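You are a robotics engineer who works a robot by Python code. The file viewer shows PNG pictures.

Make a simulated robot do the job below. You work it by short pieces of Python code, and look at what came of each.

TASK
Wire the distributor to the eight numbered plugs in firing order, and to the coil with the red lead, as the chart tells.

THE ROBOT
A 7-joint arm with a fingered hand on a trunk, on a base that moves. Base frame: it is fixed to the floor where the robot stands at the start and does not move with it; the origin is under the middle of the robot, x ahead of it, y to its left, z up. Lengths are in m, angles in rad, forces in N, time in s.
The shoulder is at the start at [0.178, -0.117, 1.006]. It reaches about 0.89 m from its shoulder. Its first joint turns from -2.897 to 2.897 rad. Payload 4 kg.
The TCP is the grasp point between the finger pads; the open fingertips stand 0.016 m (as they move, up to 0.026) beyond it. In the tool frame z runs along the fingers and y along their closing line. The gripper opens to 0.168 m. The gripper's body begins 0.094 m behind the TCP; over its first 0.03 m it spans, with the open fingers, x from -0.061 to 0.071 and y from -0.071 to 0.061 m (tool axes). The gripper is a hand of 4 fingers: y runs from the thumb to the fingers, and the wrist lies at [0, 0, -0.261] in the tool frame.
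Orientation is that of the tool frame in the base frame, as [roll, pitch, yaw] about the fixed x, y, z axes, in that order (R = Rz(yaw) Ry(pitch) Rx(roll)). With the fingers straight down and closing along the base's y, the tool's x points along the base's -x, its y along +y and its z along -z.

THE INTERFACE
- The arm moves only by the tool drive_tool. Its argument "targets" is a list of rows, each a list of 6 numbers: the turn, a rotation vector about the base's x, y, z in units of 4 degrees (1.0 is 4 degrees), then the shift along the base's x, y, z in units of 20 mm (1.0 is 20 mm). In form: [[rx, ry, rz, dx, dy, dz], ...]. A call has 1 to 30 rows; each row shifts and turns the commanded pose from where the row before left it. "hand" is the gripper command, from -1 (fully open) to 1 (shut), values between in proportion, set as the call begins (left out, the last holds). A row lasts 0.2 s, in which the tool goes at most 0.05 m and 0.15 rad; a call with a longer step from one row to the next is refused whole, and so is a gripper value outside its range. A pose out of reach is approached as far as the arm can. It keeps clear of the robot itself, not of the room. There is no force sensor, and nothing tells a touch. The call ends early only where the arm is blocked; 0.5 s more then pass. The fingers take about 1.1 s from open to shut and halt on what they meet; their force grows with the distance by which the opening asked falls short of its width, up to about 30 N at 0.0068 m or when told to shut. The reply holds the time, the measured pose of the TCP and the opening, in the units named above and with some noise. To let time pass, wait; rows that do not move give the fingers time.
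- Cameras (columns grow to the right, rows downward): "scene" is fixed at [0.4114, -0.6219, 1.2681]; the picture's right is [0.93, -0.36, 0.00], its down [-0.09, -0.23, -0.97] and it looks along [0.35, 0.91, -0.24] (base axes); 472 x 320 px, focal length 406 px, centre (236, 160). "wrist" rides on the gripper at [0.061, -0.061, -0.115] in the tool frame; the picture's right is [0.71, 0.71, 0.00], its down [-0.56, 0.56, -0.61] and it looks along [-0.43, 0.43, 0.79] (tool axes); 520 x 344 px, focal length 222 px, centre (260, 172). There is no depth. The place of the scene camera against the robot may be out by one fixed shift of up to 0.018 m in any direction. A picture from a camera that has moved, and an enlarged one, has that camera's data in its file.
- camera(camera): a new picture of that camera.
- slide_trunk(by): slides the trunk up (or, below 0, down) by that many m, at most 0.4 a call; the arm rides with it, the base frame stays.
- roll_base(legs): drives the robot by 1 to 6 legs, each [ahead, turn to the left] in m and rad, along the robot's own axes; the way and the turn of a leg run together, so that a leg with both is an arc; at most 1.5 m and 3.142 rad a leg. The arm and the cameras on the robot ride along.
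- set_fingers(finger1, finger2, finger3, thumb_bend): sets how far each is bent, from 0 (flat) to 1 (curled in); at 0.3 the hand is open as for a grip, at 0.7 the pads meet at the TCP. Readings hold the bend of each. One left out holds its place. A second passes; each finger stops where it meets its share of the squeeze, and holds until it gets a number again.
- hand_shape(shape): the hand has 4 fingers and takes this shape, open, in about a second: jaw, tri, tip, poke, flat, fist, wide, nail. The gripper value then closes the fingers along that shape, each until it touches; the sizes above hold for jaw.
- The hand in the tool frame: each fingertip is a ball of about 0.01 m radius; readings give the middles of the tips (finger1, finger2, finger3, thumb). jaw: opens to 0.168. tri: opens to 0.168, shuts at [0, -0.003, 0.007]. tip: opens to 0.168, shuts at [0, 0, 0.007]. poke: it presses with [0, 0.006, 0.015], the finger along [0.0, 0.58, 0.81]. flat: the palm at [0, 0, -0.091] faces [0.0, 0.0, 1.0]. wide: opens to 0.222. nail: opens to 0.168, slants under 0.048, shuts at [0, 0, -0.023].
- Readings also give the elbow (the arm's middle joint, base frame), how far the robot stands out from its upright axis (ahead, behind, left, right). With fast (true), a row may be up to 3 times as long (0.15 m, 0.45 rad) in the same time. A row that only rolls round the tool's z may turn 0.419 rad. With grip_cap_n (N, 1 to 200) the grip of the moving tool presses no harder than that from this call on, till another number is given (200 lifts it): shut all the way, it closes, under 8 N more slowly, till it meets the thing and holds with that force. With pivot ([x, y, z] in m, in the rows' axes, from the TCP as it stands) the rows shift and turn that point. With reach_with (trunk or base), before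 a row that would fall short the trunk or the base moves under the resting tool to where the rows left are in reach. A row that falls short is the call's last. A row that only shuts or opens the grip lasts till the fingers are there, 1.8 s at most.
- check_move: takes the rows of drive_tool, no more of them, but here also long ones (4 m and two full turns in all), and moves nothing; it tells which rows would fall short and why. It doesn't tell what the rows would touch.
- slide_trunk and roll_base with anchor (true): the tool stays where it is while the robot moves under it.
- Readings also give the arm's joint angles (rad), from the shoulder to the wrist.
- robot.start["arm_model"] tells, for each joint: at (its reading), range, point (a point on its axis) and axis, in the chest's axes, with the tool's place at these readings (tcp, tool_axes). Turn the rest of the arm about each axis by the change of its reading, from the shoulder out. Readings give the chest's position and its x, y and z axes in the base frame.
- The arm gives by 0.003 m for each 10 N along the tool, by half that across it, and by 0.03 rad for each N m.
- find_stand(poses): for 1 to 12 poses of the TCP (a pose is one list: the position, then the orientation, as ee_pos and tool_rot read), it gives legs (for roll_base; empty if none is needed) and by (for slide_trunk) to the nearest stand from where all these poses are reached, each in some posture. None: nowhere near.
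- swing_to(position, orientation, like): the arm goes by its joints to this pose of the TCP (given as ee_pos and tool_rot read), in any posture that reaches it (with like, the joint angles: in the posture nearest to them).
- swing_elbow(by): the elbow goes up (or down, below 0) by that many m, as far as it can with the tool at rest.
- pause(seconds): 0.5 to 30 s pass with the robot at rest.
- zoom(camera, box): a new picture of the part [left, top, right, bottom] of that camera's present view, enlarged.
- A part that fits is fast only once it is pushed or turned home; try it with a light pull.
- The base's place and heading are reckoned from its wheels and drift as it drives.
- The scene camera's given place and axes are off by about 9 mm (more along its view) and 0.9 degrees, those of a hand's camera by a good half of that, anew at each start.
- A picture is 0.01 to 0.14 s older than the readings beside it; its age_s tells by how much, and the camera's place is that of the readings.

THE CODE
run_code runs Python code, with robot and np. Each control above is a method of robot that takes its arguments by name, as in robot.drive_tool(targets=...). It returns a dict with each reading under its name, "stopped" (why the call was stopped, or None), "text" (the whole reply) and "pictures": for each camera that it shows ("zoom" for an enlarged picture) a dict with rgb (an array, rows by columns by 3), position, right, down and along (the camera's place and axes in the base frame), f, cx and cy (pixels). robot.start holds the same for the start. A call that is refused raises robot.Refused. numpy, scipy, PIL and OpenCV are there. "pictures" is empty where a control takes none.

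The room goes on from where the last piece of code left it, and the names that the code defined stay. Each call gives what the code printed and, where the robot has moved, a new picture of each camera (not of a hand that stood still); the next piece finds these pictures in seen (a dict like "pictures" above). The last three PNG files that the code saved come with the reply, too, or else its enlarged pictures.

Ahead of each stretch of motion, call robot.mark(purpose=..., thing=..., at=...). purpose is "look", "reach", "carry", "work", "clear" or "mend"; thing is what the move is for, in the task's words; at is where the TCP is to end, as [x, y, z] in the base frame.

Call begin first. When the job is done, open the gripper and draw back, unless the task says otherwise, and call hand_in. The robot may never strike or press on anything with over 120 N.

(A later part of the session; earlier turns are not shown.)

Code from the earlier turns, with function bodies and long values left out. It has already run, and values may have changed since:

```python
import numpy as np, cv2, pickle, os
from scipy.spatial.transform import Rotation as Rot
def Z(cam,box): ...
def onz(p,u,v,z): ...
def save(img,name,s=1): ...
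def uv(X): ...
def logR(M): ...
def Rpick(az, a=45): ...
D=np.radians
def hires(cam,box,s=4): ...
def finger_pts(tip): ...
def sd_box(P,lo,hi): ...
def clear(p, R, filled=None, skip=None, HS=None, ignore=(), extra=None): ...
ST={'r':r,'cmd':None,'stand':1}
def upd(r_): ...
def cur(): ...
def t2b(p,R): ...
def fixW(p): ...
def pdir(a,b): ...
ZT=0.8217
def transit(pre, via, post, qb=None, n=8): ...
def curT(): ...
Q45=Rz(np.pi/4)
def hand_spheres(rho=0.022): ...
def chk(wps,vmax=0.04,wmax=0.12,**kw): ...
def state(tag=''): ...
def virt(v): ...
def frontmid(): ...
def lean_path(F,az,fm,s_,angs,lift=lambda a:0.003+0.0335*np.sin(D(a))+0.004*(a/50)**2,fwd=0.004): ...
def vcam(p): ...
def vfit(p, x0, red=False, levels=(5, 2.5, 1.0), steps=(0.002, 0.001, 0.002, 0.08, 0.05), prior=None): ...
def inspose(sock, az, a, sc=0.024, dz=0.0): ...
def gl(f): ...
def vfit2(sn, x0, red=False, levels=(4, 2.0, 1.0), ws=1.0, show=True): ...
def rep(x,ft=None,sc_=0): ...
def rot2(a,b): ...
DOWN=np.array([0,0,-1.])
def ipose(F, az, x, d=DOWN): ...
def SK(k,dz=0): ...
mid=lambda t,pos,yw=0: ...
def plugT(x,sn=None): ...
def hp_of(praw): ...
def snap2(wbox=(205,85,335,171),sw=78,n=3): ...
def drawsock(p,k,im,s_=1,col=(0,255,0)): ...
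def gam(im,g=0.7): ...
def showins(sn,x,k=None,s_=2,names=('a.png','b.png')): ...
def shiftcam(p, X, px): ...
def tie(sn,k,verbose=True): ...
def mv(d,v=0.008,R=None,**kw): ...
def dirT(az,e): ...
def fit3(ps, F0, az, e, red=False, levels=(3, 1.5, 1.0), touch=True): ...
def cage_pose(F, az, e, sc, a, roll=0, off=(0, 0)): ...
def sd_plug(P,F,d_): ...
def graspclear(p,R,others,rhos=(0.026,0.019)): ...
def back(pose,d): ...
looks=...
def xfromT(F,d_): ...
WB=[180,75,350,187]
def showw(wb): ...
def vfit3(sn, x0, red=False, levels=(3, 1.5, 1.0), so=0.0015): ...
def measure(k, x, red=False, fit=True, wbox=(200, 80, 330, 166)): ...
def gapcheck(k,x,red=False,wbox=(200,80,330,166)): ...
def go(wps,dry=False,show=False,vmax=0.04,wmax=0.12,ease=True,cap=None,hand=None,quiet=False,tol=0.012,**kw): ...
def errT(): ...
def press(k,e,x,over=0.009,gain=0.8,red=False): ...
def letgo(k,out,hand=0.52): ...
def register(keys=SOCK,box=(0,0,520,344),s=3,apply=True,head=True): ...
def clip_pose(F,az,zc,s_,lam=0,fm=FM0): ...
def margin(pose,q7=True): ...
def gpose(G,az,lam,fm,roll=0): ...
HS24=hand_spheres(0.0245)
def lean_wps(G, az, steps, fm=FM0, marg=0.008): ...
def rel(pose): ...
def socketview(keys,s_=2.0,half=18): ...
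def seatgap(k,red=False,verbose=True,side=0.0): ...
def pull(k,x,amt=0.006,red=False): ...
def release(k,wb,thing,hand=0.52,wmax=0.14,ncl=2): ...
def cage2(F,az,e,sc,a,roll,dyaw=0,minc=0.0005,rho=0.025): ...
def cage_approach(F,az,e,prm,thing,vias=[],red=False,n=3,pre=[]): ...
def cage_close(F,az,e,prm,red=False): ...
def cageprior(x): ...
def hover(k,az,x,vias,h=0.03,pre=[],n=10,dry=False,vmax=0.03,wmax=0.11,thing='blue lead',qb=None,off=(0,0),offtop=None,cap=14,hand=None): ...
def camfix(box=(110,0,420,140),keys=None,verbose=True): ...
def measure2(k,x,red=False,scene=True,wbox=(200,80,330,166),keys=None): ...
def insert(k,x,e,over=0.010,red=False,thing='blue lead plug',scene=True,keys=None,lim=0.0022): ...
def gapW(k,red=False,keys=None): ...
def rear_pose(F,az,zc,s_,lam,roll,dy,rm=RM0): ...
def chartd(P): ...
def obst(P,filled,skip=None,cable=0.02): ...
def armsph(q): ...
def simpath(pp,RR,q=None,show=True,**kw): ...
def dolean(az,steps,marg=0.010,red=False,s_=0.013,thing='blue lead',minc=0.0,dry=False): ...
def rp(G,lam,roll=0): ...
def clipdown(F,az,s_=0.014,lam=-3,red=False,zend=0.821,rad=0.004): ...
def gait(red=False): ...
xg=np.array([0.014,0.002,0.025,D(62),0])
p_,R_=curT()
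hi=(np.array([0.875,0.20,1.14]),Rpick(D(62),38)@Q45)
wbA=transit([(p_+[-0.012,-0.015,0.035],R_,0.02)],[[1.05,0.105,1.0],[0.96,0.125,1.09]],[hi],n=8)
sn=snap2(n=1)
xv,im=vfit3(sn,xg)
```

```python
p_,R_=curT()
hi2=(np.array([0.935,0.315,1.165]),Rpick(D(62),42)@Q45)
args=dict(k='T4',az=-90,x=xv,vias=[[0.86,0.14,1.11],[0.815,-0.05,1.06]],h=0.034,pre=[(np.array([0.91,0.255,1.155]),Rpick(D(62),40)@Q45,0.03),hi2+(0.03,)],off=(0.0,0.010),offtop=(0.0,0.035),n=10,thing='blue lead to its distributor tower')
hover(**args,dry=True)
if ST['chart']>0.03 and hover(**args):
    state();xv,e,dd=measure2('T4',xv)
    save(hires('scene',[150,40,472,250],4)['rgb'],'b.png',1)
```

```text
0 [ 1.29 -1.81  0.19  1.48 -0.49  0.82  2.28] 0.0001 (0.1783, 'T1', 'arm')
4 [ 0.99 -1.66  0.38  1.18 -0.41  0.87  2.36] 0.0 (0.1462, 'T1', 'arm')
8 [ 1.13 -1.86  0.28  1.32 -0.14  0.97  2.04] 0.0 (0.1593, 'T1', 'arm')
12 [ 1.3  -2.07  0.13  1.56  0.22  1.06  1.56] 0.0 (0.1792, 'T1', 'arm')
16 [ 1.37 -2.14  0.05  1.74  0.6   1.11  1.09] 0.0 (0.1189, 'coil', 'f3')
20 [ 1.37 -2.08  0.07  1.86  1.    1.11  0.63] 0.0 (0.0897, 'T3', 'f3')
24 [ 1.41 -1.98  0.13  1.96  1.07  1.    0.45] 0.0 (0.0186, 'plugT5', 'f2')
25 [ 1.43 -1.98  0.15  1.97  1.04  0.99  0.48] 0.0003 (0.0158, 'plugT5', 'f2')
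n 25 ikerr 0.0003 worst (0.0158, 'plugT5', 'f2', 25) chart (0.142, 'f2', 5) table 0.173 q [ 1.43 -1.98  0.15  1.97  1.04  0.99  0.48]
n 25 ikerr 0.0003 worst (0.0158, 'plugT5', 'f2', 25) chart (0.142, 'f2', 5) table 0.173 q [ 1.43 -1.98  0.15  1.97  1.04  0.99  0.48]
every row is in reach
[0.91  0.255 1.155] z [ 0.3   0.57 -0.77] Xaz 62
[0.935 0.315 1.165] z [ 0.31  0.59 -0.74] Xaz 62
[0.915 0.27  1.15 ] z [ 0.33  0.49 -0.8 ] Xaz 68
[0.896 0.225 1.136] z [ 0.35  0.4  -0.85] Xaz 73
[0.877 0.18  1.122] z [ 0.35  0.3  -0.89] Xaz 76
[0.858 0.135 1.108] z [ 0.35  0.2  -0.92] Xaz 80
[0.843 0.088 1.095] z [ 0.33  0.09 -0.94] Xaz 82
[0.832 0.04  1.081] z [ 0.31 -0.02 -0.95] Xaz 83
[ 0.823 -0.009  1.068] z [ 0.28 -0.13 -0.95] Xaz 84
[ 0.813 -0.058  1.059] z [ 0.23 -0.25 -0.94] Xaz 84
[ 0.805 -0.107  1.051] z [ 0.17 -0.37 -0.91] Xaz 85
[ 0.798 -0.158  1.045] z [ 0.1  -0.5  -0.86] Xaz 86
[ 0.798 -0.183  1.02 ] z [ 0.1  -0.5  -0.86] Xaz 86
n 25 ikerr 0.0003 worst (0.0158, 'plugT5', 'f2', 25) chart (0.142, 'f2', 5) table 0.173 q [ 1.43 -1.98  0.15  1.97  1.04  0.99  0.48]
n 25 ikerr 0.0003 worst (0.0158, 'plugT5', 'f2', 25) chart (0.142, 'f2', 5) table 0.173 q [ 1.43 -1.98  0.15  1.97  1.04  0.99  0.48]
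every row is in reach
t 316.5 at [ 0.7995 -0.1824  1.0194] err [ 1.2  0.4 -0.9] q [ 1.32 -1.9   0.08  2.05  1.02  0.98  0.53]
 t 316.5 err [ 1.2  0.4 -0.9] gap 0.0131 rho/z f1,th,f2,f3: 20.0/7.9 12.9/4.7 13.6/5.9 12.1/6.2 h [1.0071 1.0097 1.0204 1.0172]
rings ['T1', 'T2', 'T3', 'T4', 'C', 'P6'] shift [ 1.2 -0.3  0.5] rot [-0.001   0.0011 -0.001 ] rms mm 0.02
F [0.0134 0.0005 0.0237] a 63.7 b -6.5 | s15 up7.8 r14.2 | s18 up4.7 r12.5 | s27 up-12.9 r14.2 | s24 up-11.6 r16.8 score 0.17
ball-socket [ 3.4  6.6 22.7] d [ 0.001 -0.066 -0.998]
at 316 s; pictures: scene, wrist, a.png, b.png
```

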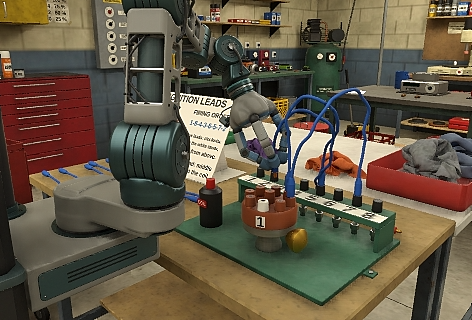

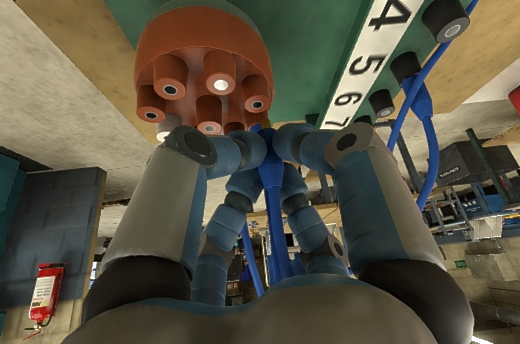

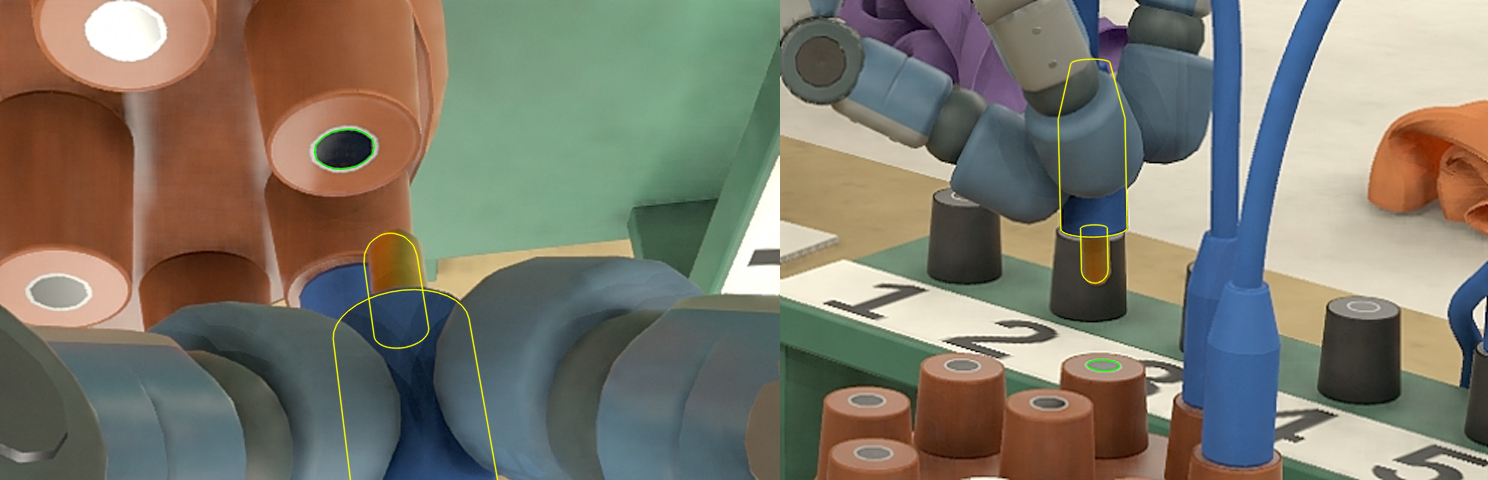

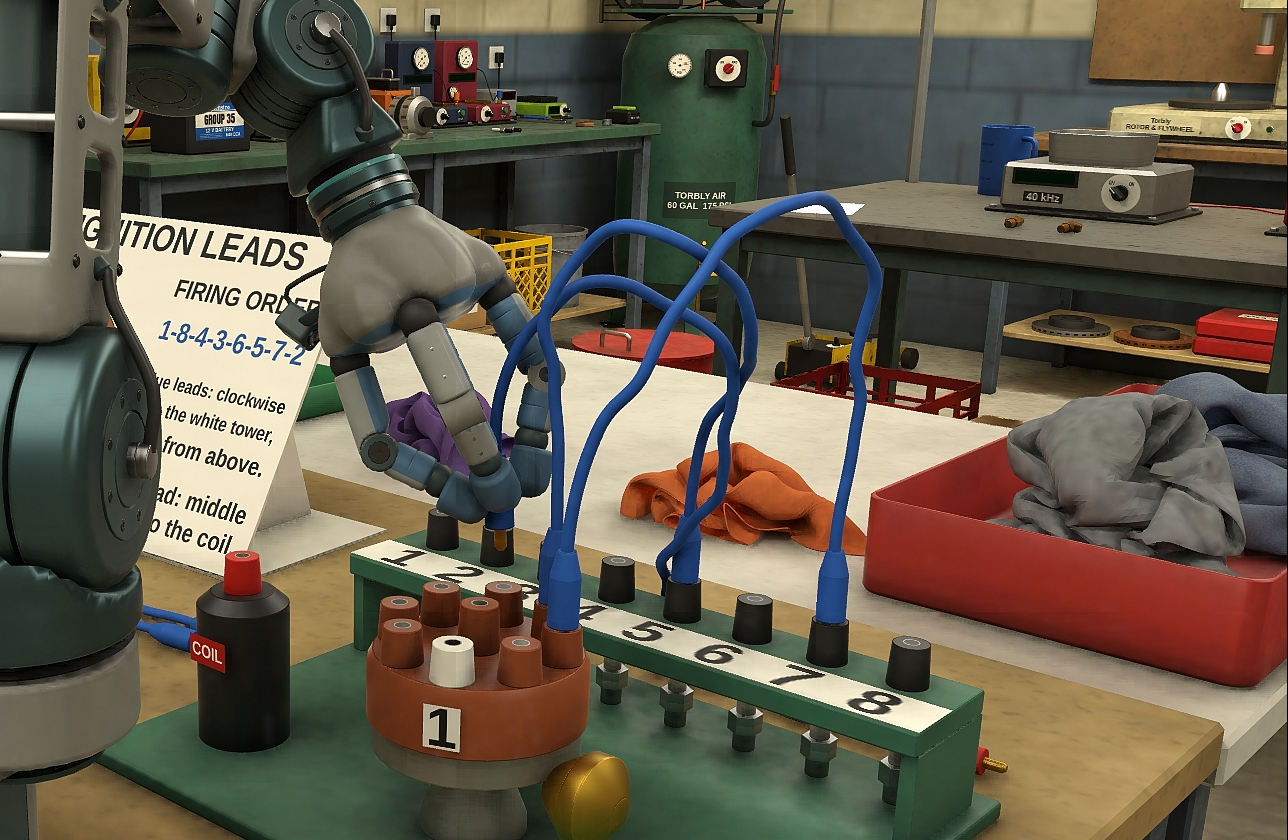

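```python
def insert(k,x,e,dd=None,over=0.010,red=False,thing='blue lead plug',scene=True,keys=None,lim=0.0022,tilt=0.8):
    p_,R_=curT();robot.mark(purpose='work',thing=thing+' into '+k,at=[float(v) for v in t2b(p_-e-[0,0,0.0107],R_)[0]])
    dz=e[2]-0.007
    if dd is not None and np.hypot(dd[0],dd[1])>0.04:
        ball=p_+R_@Q45.T@(x[:3]+0.0107*pdir(x[3],x[4]));Q=Rot.from_rotvec(tilt*logR(rot2(dd,DOWN))).as_matrix();p_=ball+Q@(p_-ball);R_=Q@R_
    go([t2b(p_+[-0.85*e[0],-0.85*e[1],-0.45*dz],R_)+(0.008,),t2b(p_+[-e[0],-e[1],-dz],R_)+(0.008,)]);x,e,dd=measure2(k,x,red=red,scene=scene,keys=keys)
    if np.hypot(e[0],e[1])>lim: print('NOT LINED UP');return x,e,False
    im=press(k,e,x,over=over,red=red);save(im,'b.png',1);seatgap(k,red);gapW(k,red,keys);return x,e,True
xv,e,ok=insert('T4',xv,e,dd,over=0.009)
```

```text
t 317.8 at [ 0.7965 -0.1905  1.0044] err [ 1.6  0.8 -0.2] q [ 1.38 -1.87  0.07  2.08  0.87  0.95  0.58]
rings ['T1', 'T2', 'T3', 'T4', 'P6'] shift [ 2.7 -0.2  1.5] rot [-0.0007  0.0005  0.0001] rms mm 0.02
F [0.013  0.0004 0.0237] a 65.9 b -6.8 | s15 up7.6 r14.1 | s18 up4.3 r12.3 | s26 up-13.5 r14.8 | s23 up-12.2 r17.2 score 0.17
ball-socket [ 0.8 -0.4  7.6] d [-0.004 -0.05  -0.999]
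t 320.0 at [ 0.7948 -0.1893  0.9866] err [0.5 1.7 9.3] q [ 1.4  -1.88  0.09  2.11  0.81  0.9   0.67]
 t 320.0 err [0.5 1.7 9.3] gap 0.014 rho/z f1,th,f2,f3: 20.0/7.9 12.7/3.8 13.6/5.9 11.1/5.3 h [0.975  0.9782 0.987  0.9842]
face-socket if no slip [-2.8  0.6  0.7]
T4 gap mm 4.5 level 1.00
T4 gap (hand camera) mm 3.1 level 0.86 tied
at 320 s; pictures: scene, wrist, a.png, b.png
```

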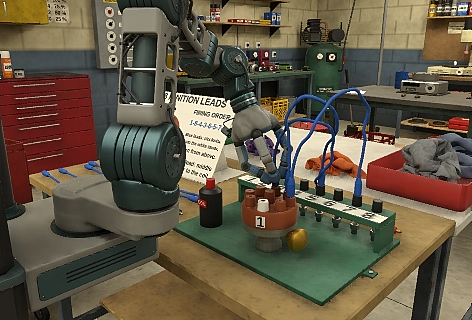

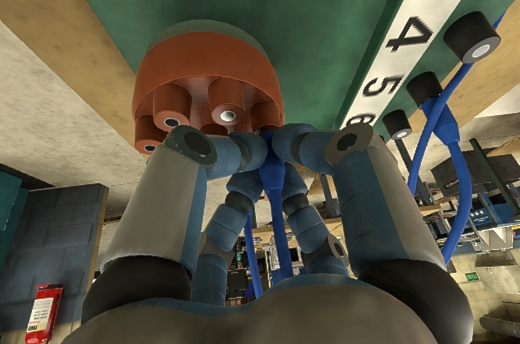

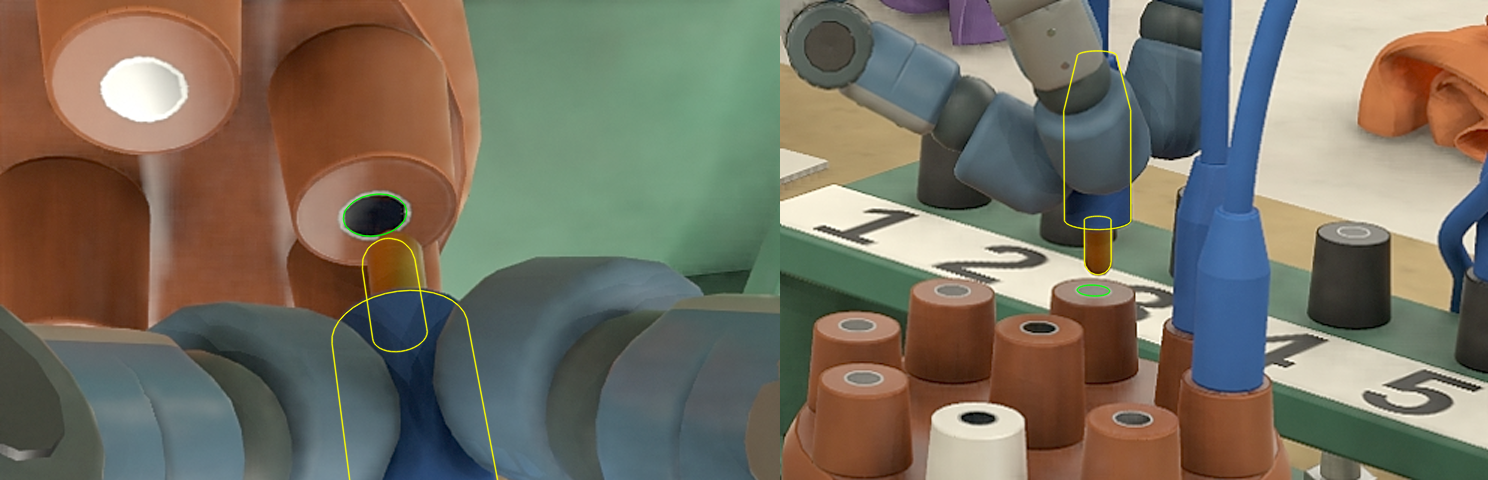

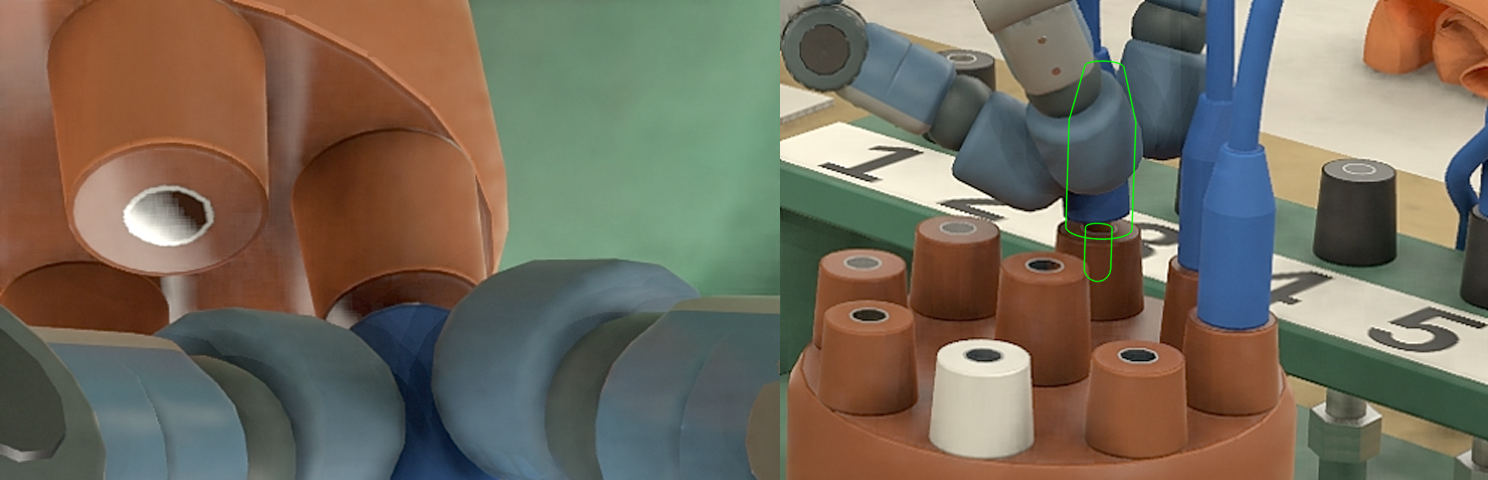

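```python
mv([0,0,-0.006],v=0.004,tol=0.025);state();save(gapcheck('T4',xv),'a.png',1);seatgap('T4');g=gapW('T4')
```

```text
t 321.1 at [ 0.7946 -0.1893  0.9841] err [ 0.3  1.7 12.8] q [ 1.4  -1.88  0.1   2.12  0.8   0.89  0.68]
 t 321.1 err [ 0.3  1.7 12.8] gap 0.014 rho/z f1,th,f2,f3: 20.0/7.9 12.7/3.8 13.6/5.9 11.1/5.3 h [0.9725 0.9757 0.9845 0.9816]
face-socket if no slip [-1.6  0.9 -4.1]
T4 gap mm 0.7 level 1.00
T4 gap (hand camera) mm -0.6 level 0.79 tied
at 321 s; pictures: scene, wrist, a.png
```

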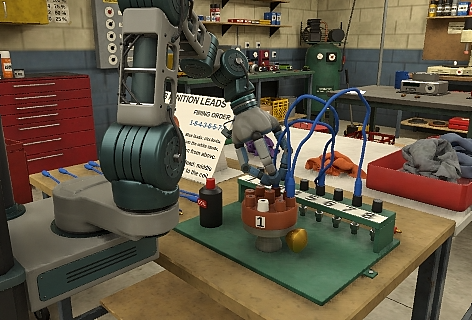

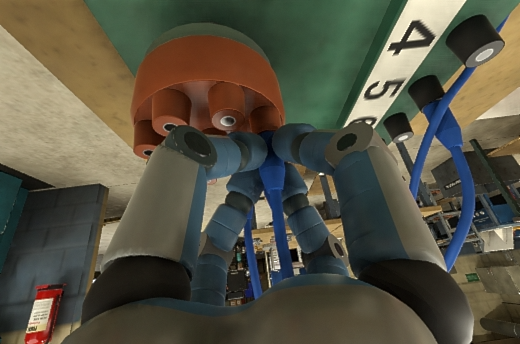

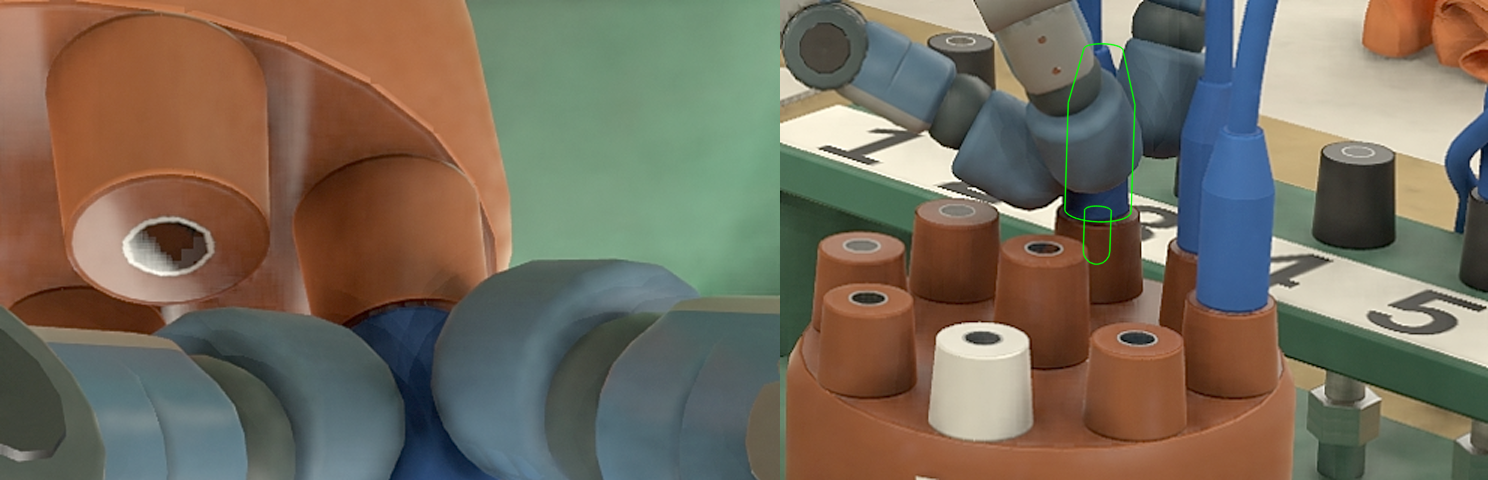

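```python
save(pull('T4',xv),'a.png',1);seatgap('T4');g=gapW('T4')
```

```text
t 322.1 at [ 0.7964 -0.1906  0.9846] err [ 2.2  0.5 -5.5] q [ 1.39 -1.87  0.09  2.12  0.81  0.91  0.65]
 t 322.1 err [ 2.2  0.5 -5.5] gap 0.0129 rho/z f1,th,f2,f3: 20.0/7.9 13.1/4.6 13.6/5.9 11.1/5.3 h [0.9727 0.9753 0.9848 0.9823]
face-socket if no slip [-1.3  0.2 -2.5]
T4 gap mm 0.6 level 1.00
T4 gap (hand camera) mm -0.5 level 0.94 tied
at 322 s; pictures: scene, wrist, a.png
```

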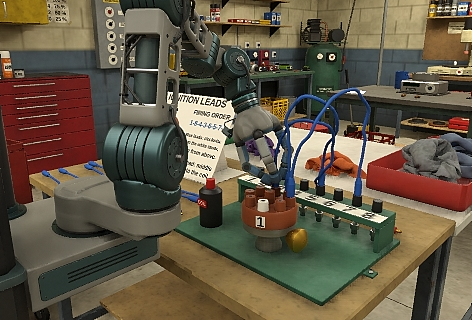

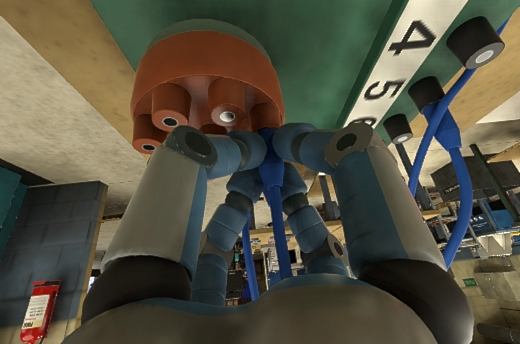

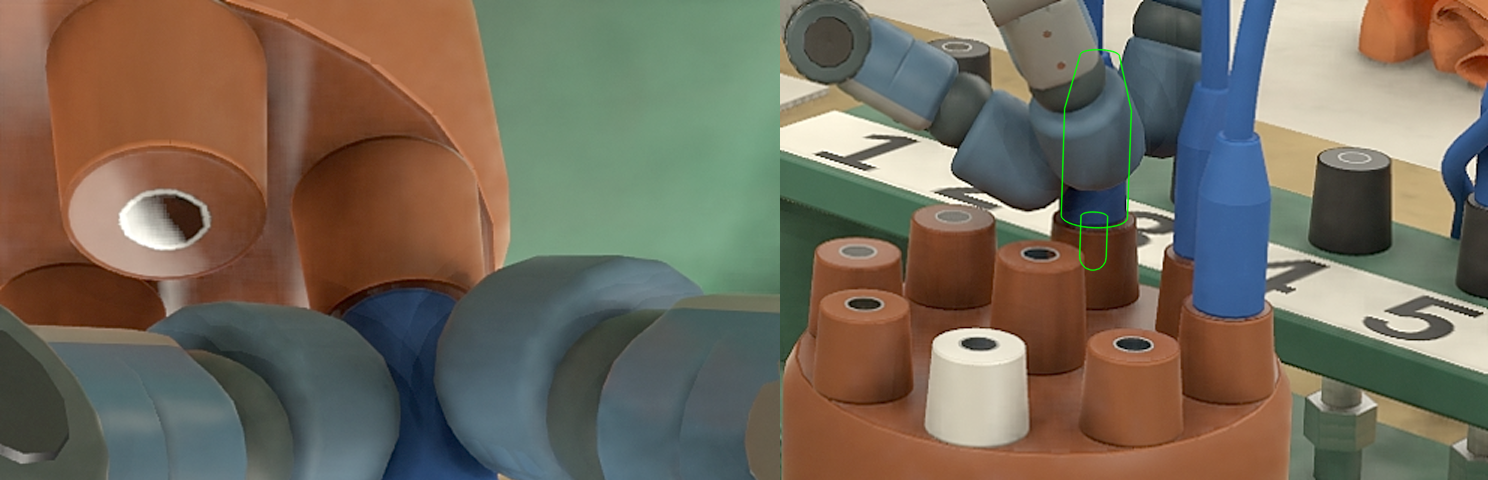

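```python
p_,R_=curT();look=(np.array([1.03,-0.045,1.02]),Rpick(D(15),18)@Q45)
pre=[(p_-0.035*R_[:,2]+[0,0,0.004],R_,0.02),(p_-0.05*R_[:,2]+[0,0.04,0.005],R_,0.03)]
wb=transit(pre,[[0.9,-0.06,1.045]],[look],n=6);go(wb,dry=True,wmax=0.14)
if chk(wb,wmax=0.14) and ST['chart']>0.03:
    release('T4',wb,'free end of the blue lead',hand=0.6);state()
    pw=fixW(hires('wrist',[100,0,520,300],3));save(pw['rgb'],'a.png',1)
    save(hires('scene',[150,40,472,250],4)['rgb'],'b.png',1)
```

```text
n 16 ikerr 0.0001 worst (0.0018, 'plugT5', 'f2', 0) chart (0.2, 'th', 15) table 0.144 q [ 1.28 -1.46  0.55  1.22 -0.04  1.05  2.33]
n 16 ikerr 0.0001 worst (0.0018, 'plugT5', 'f2', 0) chart (0.2, 'th', 15) table 0.144 q [ 1.28 -1.46  0.55  1.22 -0.04  1.05  2.33]
every row is in reach
t 327.1 at [ 1.0328 -0.0442  1.0193] err [ 2.8  0.8 -0.7] q [ 1.28 -1.47  0.57  1.18 -0.04  1.08  2.33]
 t 327.1 err [ 2.8  0.8 -0.7] gap 0.0339 rho/z f1,th,f2,f3: 26.9/7.0 27.5/6.8 26.1/6.2 25.7/7.2 h [1.0186 1.0187 1.0078 1.0069]
at 327 s; pictures: scene, wrist, a.png, b.png
```

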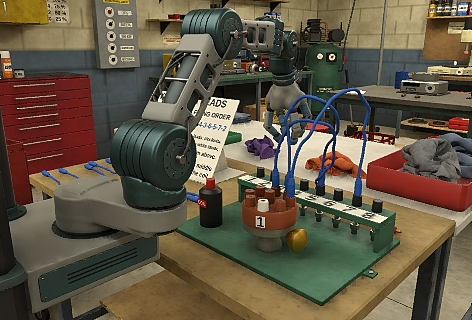

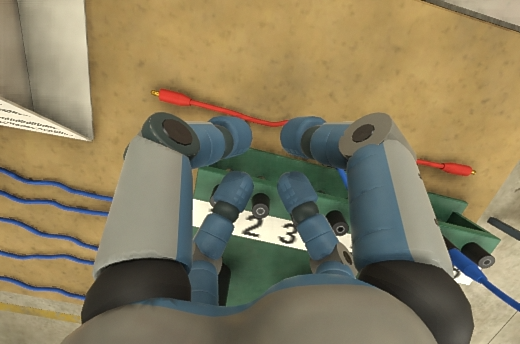

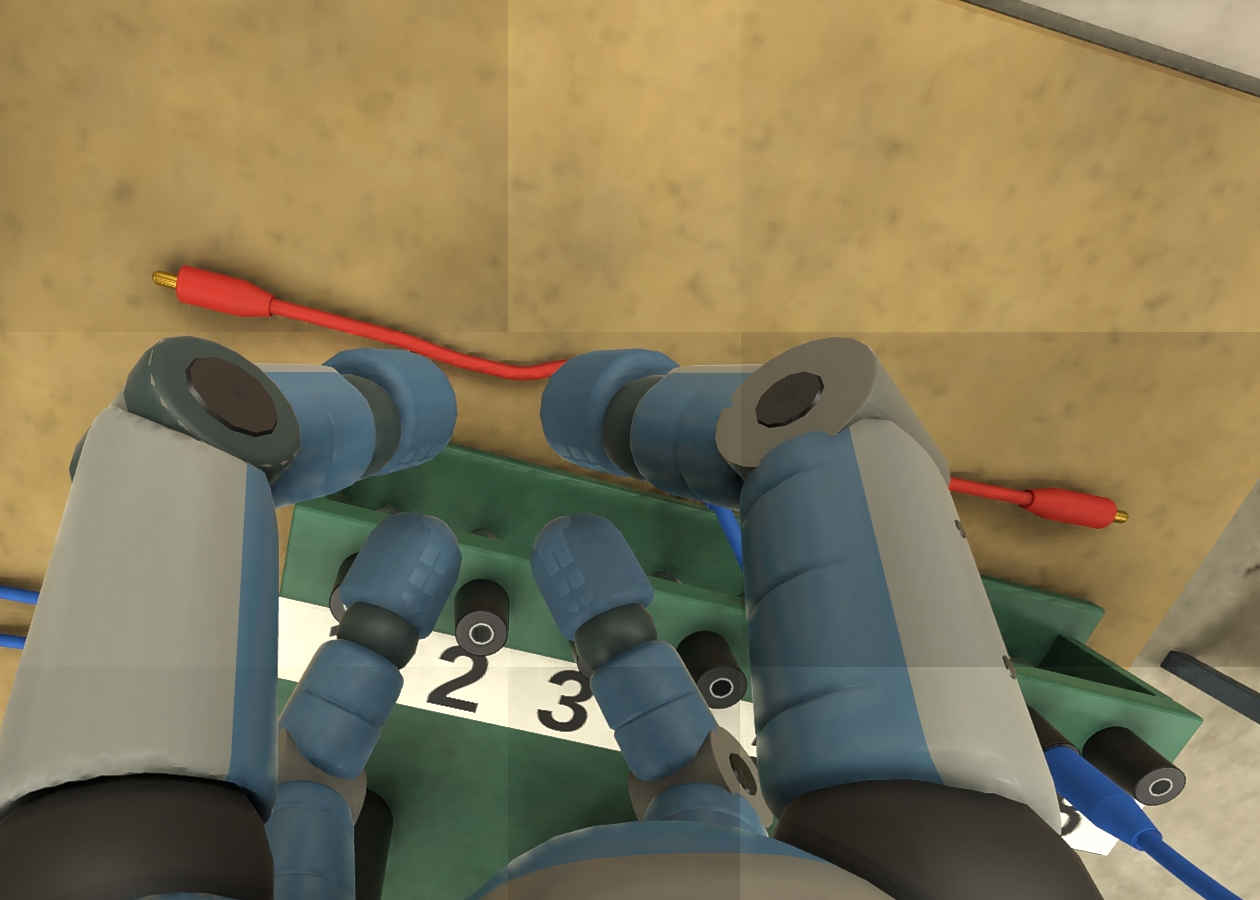

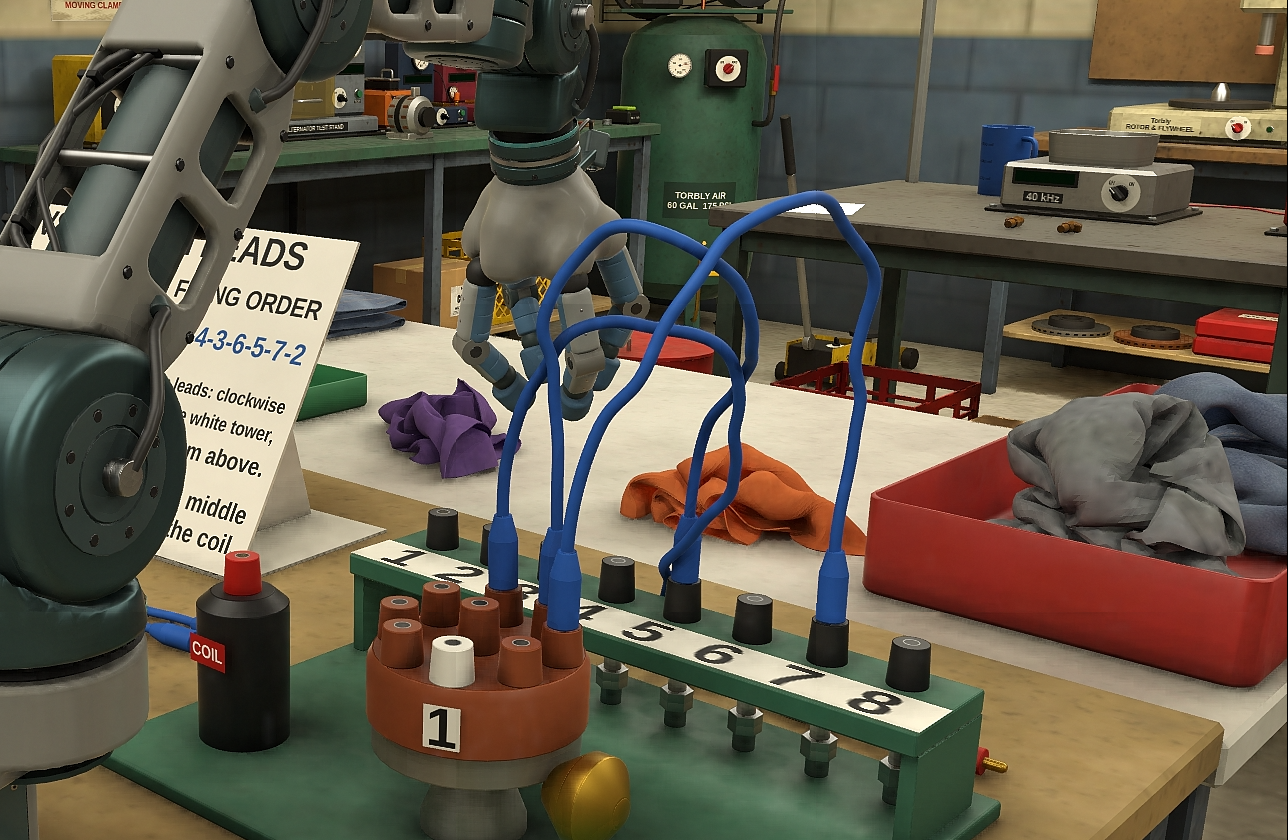

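```python
look=(np.array([1.045,-0.10,0.975]),Rpick(D(50),8)@Q45);wb=[t2b(*look)+(0.03,)];go(wb,dry=True)
if chk(wb):
    robot.mark(purpose='reach',thing='free end of the blue lead',at=[float(v) for v in wb[-1][0]]);go(wb,wmax=0.14)
    pw=fixW(hires('wrist',[130,40,400,300],4));save(pw['rgb'],'a.png',1)
```

```text
n 7 ikerr 0.0002 worst (0.056, 'P3', 'f3', 7) chart (0.201, 'th', 0) table 0.134 q [ 1.12 -1.09  0.78  0.95 -0.41  1.29  1.86]
n 7 ikerr 0.0002 worst (0.056, 'P3', 'f3', 7) chart (0.201, 'th', 0) table 0.134 q [ 1.12 -1.09  0.78  0.95 -0.41  1.29  1.86]
every row is in reach
t 328.7 at [ 1.047  -0.0977  0.976 ] err [2.  2.3 1. ] q [ 1.12 -1.09  0.78  0.95 -0.4   1.29  1.86]
at 329 s; pictures: scene, wrist, a.png
```

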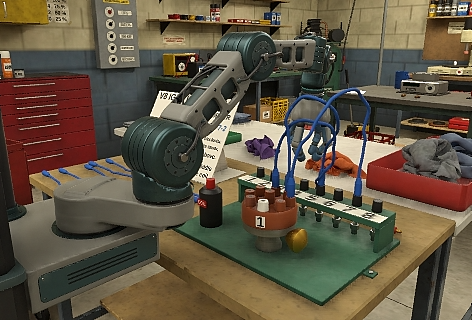

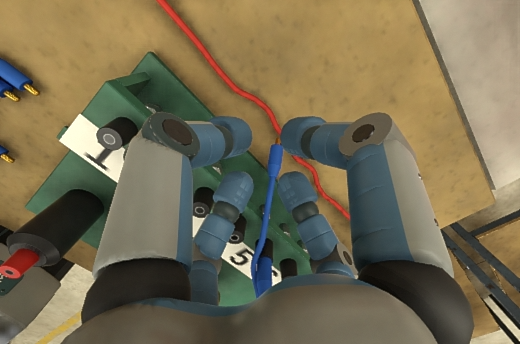

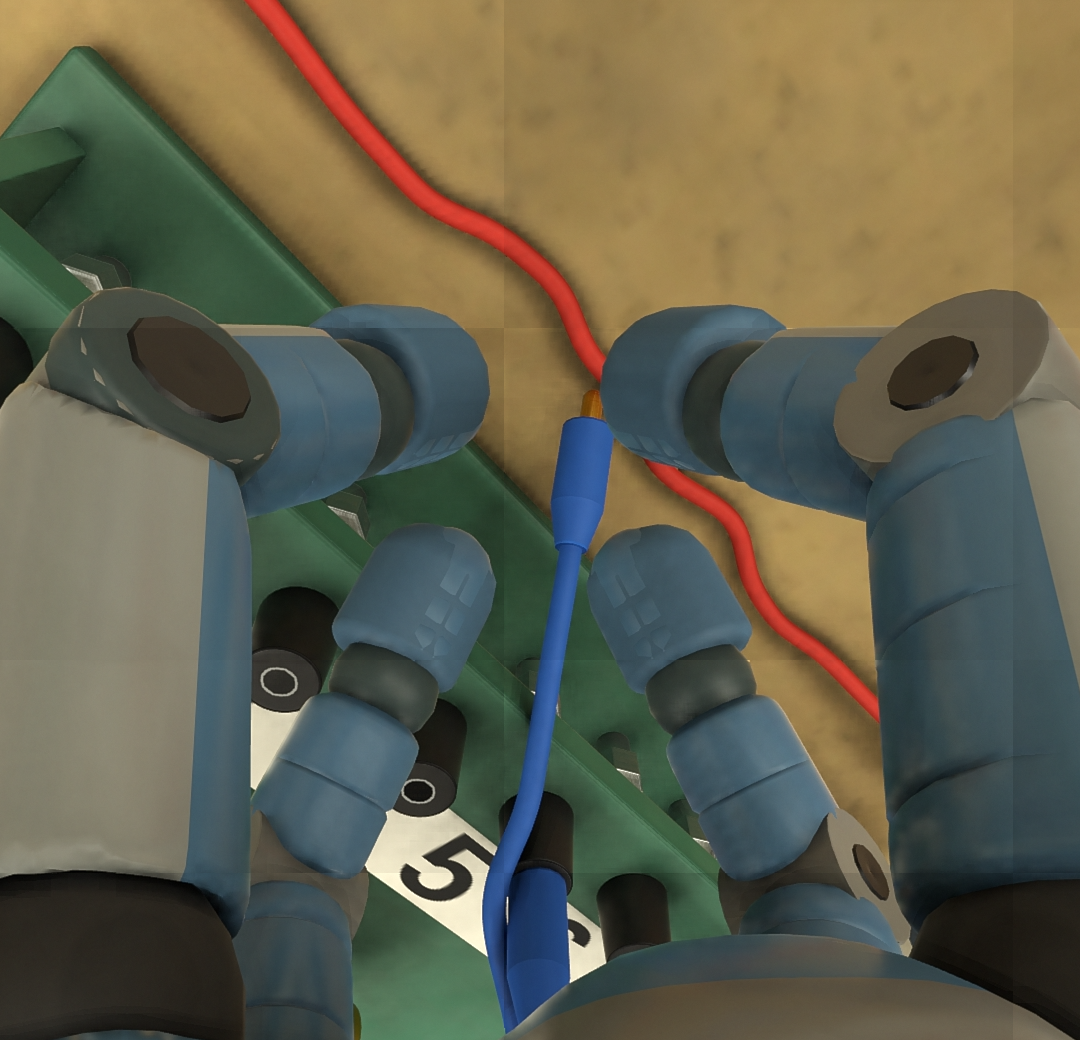

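```python
pw=fixW(Z('wrist',[232,125,322,184.5]));F0=uv(onz(pw,*((np.array([130+590/4,40+422/4])-[232,125])*520/90),0.831));print(F0)
Ff,azf,ef,im=fit3([pw],F0,D(42),D(-35));save(im,'a.png',2)
for sc in (0.021,0.025):
  for a in (50,58,66):
    for dy in (0,15):
        gp,up=cage2(Ff,azf,ef,sc,a,0,dy);m=margin(gp);print(sc,a,dy,'up %.1f'%(up*1000),np.round(gp[1][:,2],2),None if m is None else round(m[0],2),clear(*gp,HS=HS24,ignore=('table',),extra=None if m is None else armsph(m[1])))
```

```text
[ 1.033  -0.1427  0.831 ]
F [ 1.0317 -0.1433  0.8338] az 36.2 e -48.3 score 0.49
0.021 50 0 up 0.0 [ 0.02  0.02 -1.  ] 1.04 (-0.025, 'rail', 'f3')
0.021 50 15 up 0.0 [ 0.02  0.02 -1.  ] 1.05 (-0.0251, 'rail', 'f3')
0.021 58 0 up 0.0 [ 0.14  0.1  -0.99] 1.16 (-0.0294, 'rail', 'f3')
0.021 58 15 up 0.0 [ 0.11  0.13 -0.99] 1.1 (-0.0285, 'rail', 'f3')
0.021 66 0 up 0.0 [ 0.25  0.18 -0.95] 1.02 (-0.0345, 'rail', 'f3')
0.021 66 15 up 0.0 [ 0.19  0.24 -0.95] 1.09 (-0.0345, 'rail', 'f3')
0.025 50 0 up 0.0 [ 0.02  0.02 -1.  ] 1.04 (-0.0233, 'rail', 'f3')
0.025 50 15 up 0.0 [ 0.02  0.02 -1.  ] 1.04 (-0.0233, 'rail', 'f3')
0.025 58 0 up 0.0 [ 0.14  0.1  -0.99] 1.16 (-0.0292, 'rail', 'f3')
0.025 58 15 up 0.0 [ 0.11  0.13 -0.99] 1.1 (-0.0292, 'rail', 'f3')
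0.025 66 0 up 0.0 [ 0.25  0.18 -0.95] 1.02 (-0.0353, 'rail', 'f3')
0.025 66 15 up 0.0 [ 0.19  0.24 -0.95] 1.09 (-0.0336, 'rail', 'f3')
at 329 s; pictures: a.png
```

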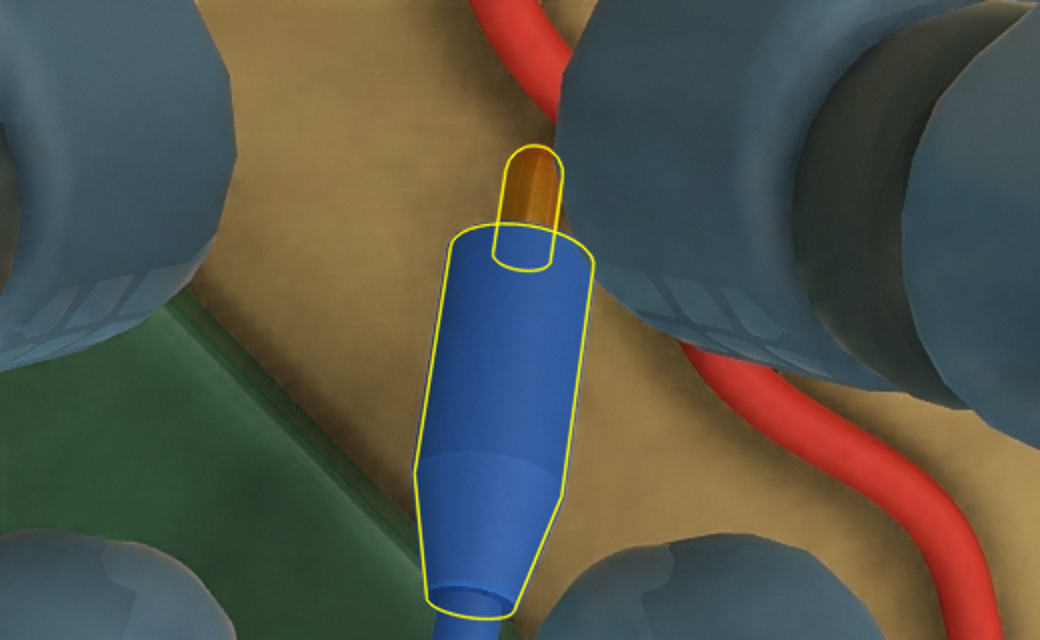

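```python
pf=fixW(hires('wrist',[130,40,400,300],4))
for px in ((505,655),(690,832),(327,503),(600,745)): print(np.round(uv(onz(pf,*px,0.907)),4))
for px in ((520,495),(300,268)): print('board',np.round(uv(onz(pf,*px,0.8317)),4))
save(fixW(Z('wrist',[215,150,325,223]))['rgb'],'a.png',2)
print(np.round(finger_pts((0.024,0.007))[0],4),finger_pts((0.024,0.007))[1])
```

```text
[ 0.9879 -0.154   0.907 ]
[ 0.9868 -0.245   0.907 ]
[ 0.9849 -0.0889  0.907 ]
[ 0.9876 -0.1975  0.907 ]
board [ 0.9979 -0.1483  0.8317]
board [ 0.997  -0.0462  0.8317]
[[ 0.044  -0.103 ]
 [ 0.0464 -0.0931]
 [ 0.0488 -0.0832]
 [ 0.0513 -0.0733]
 [ 0.0537 -0.0634]
 [ 0.0561 -0.0535]
 [ 0.0585 -0.0435]
 [ 0.0536 -0.0363]
 [ 0.0486 -0.0291]
 [ 0.0437 -0.0219]
 [ 0.0388 -0.0147]
 [ 0.0339 -0.0074]
 [ 0.0289 -0.0002]
 [ 0.024   0.007 ]] [0.011  0.011  0.011  0.011  0.011  0.011  0.0125 0.011  0.011  0.011  0.011  0.011  0.011  0.0105]
at 329 s; pictures: a.png
```

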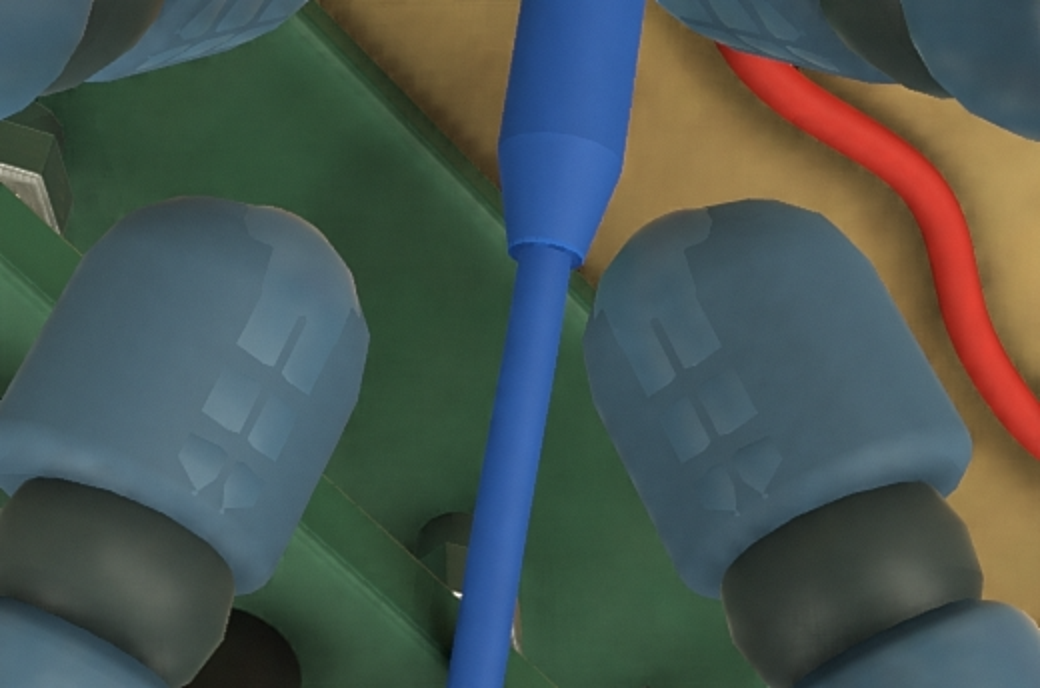

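```python
_obst1=obst
def obst(P,filled,skip=None,cable=0.02):
    o=_obst1(P,filled,skip,cable);o['rail']=sd_box(P,[0.894,-0.392,0.82],[0.977,0.028,0.907]);o['board']=sd_box(P,[0.669,-0.40,0.8],[0.998,0.034,ZT+0.01]);return o
def rearT(G,az,lam,rm=np.array([-0.0175,0,0.007])):
    Rv=Rpick(D(az),lam);return np.array(G)-Rv@rm,Rv@Q45
Gp=Ff-0.016*dirT(azf,ef)-[0,0,0.001];gp=rearT(Gp,8,-5);print(Gp,margin(gp),clear(*gp,HS=hand_spheres(0.027),ignore=('table',)))
wb=[t2b(*rearT(Gp+[0.014,0.008,0.075],14,0))+(0.03,),t2b(*rearT(Gp+[0.004,0.002,0.028],8,-5))+(0.02,)]
go(wb+[t2b(*gp)],dry=True)
if chk(wb+[t2b(*gp)]):
    robot.mark(purpose='reach',thing='free end of the blue lead',at=[float(v) for v in t2b(*gp)[0]]);go(wb,wmax=0.14);state()
    pw,ps=looks(Gp);save(pw['rgb'],'b.png',1.5);F2,az2,e2,im=fit3([pw],Ff,azf,ef);save(im,'a.png',1.5)
```

```text
[ 1.0231 -0.1496  0.8448] (np.float64(0.9697762016408782), array([ 0.4   , -0.2194,  0.7723,  1.4143,  0.0532,  1.0374,  1.9994])) (0.0069, 'rail', 'f3')
n 10 ikerr 0.0001 worst (0.0098, 'rail', 'f3', 10) chart (0.231, 'cam', 0) table 0.010 q [ 1.03 -1.01  1.03  0.93  0.04  1.26  2.17]
n 10 ikerr 0.0001 worst (0.0098, 'rail', 'f3', 10) chart (0.231, 'cam', 0) table 0.010 q [ 1.03 -1.01  1.03  0.93  0.04  1.26  2.17]
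every row is in reach
t 331.1 at [ 1.0457 -0.1439  0.8779] err [ 0.7  1.2 -0.3] q [ 1.03 -1.03  1.02  0.87  0.06  1.33  2.17]
 t 331.1 err [ 0.7  1.2 -0.3] gap 0.0339 rho/z f1,th,f2,f3: 26.9/7.0 27.5/6.8 26.1/6.2 25.7/7.2 h [0.8693 0.8694 0.8734 0.8722]
F [ 1.0315 -0.1411  0.8339] az 33.5 e -48.5 score 0.41
at 331 s; pictures: scene, wrist, b.png, a.png
```

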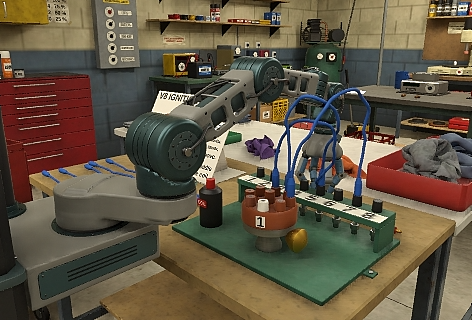

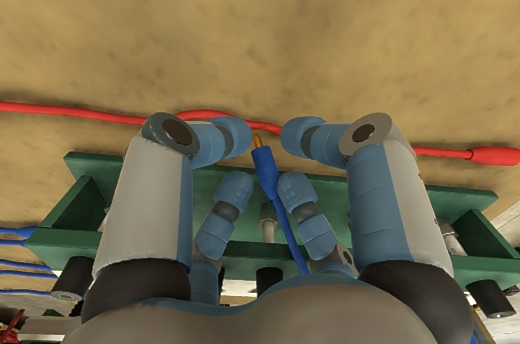

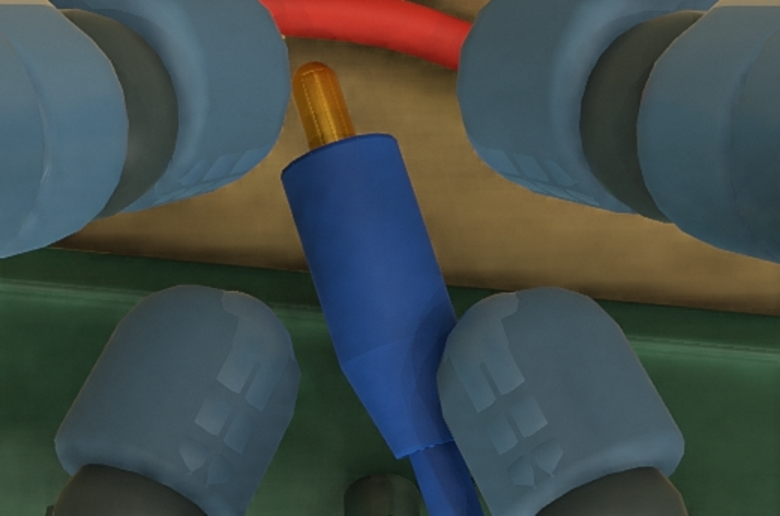

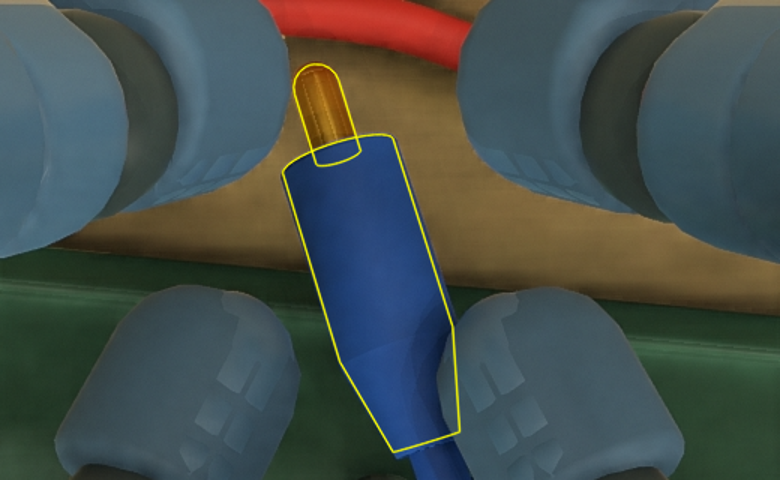

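```python
Gp=F2-0.018*dirT(az2,e2)+[-0.001,0,-0.002];off=cur()[0]-ST['cmd'][0];off[2]=0
A=t2b(*rearT(Gp,8,-5));go([(A[0]-off,A[1],0.01)])
upd(robot.set_fingers(finger2=0.664,finger3=0.664));state();im0=Z('wrist',[180,110,350,222])['rgb']
G2=np.array([1.095,-0.105,Gp[2]-0.001])
wb=[t2b(*rearT(Gp+[0.008,0.003,0.014],12,-3))+(0.01,),t2b(*rearT(Gp+[0.045,0.022,0.016],20,3))+(0.02,),t2b(*rearT(G2,26,8))+(0.012,)]
robot.mark(purpose='carry',thing='free end of the blue lead, out from the rail',at=[float(v) for v in wb[-1][0]])
go(wb,dry=True)
if chk(wb): go(wb);state()
save(np.hstack([im0,Z('wrist',[180,110,350,222])['rgb']]),'a.png',1.5)
```

```text
t 332.1 at [ 1.0381 -0.1442  0.8501] err [ 0.3  2.2 -0.8] q [ 1.07 -1.07  1.05  0.92  0.04  1.25  2.19]
 t 333.2 err [ 0.2  2.8 -0.4] gap 0.0223 rho/z f1,th,f2,f3: 26.9/7.0 27.5/6.8 22.8/8.8 23.1/7.8 h [0.8419 0.8421 0.8431 0.844 ]
n 9 ikerr 0.0002 worst (0.0063, 'rail', 'f3', 1) chart (0.249, 'arm', 9) table 0.011 q [ 1.   -1.02  1.11  0.8  -0.13  1.1   2.04]
n 9 ikerr 0.0002 worst (0.0063, 'rail', 'f3', 1) chart (0.249, 'arm', 9) table 0.011 q [ 1.   -1.02  1.11  0.8  -0.13  1.1   2.04]
every row is in reach
t 335.7 at [ 1.1117 -0.0978  0.8535] err [ 2.  -0.  -0.3] q [ 1.   -1.01  1.1   0.81 -0.12  1.1   2.05]
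 t 335.7 err [ 2.  -0.  -0.3] gap 0.0222 rho/z f1,th,f2,f3: 26.9/7.0 27.5/6.8 19.7/6.3 17.3/5.1 h [0.8494 0.8494 0.8453 0.8467]
at 336 s; pictures: scene, wrist, a.png
```

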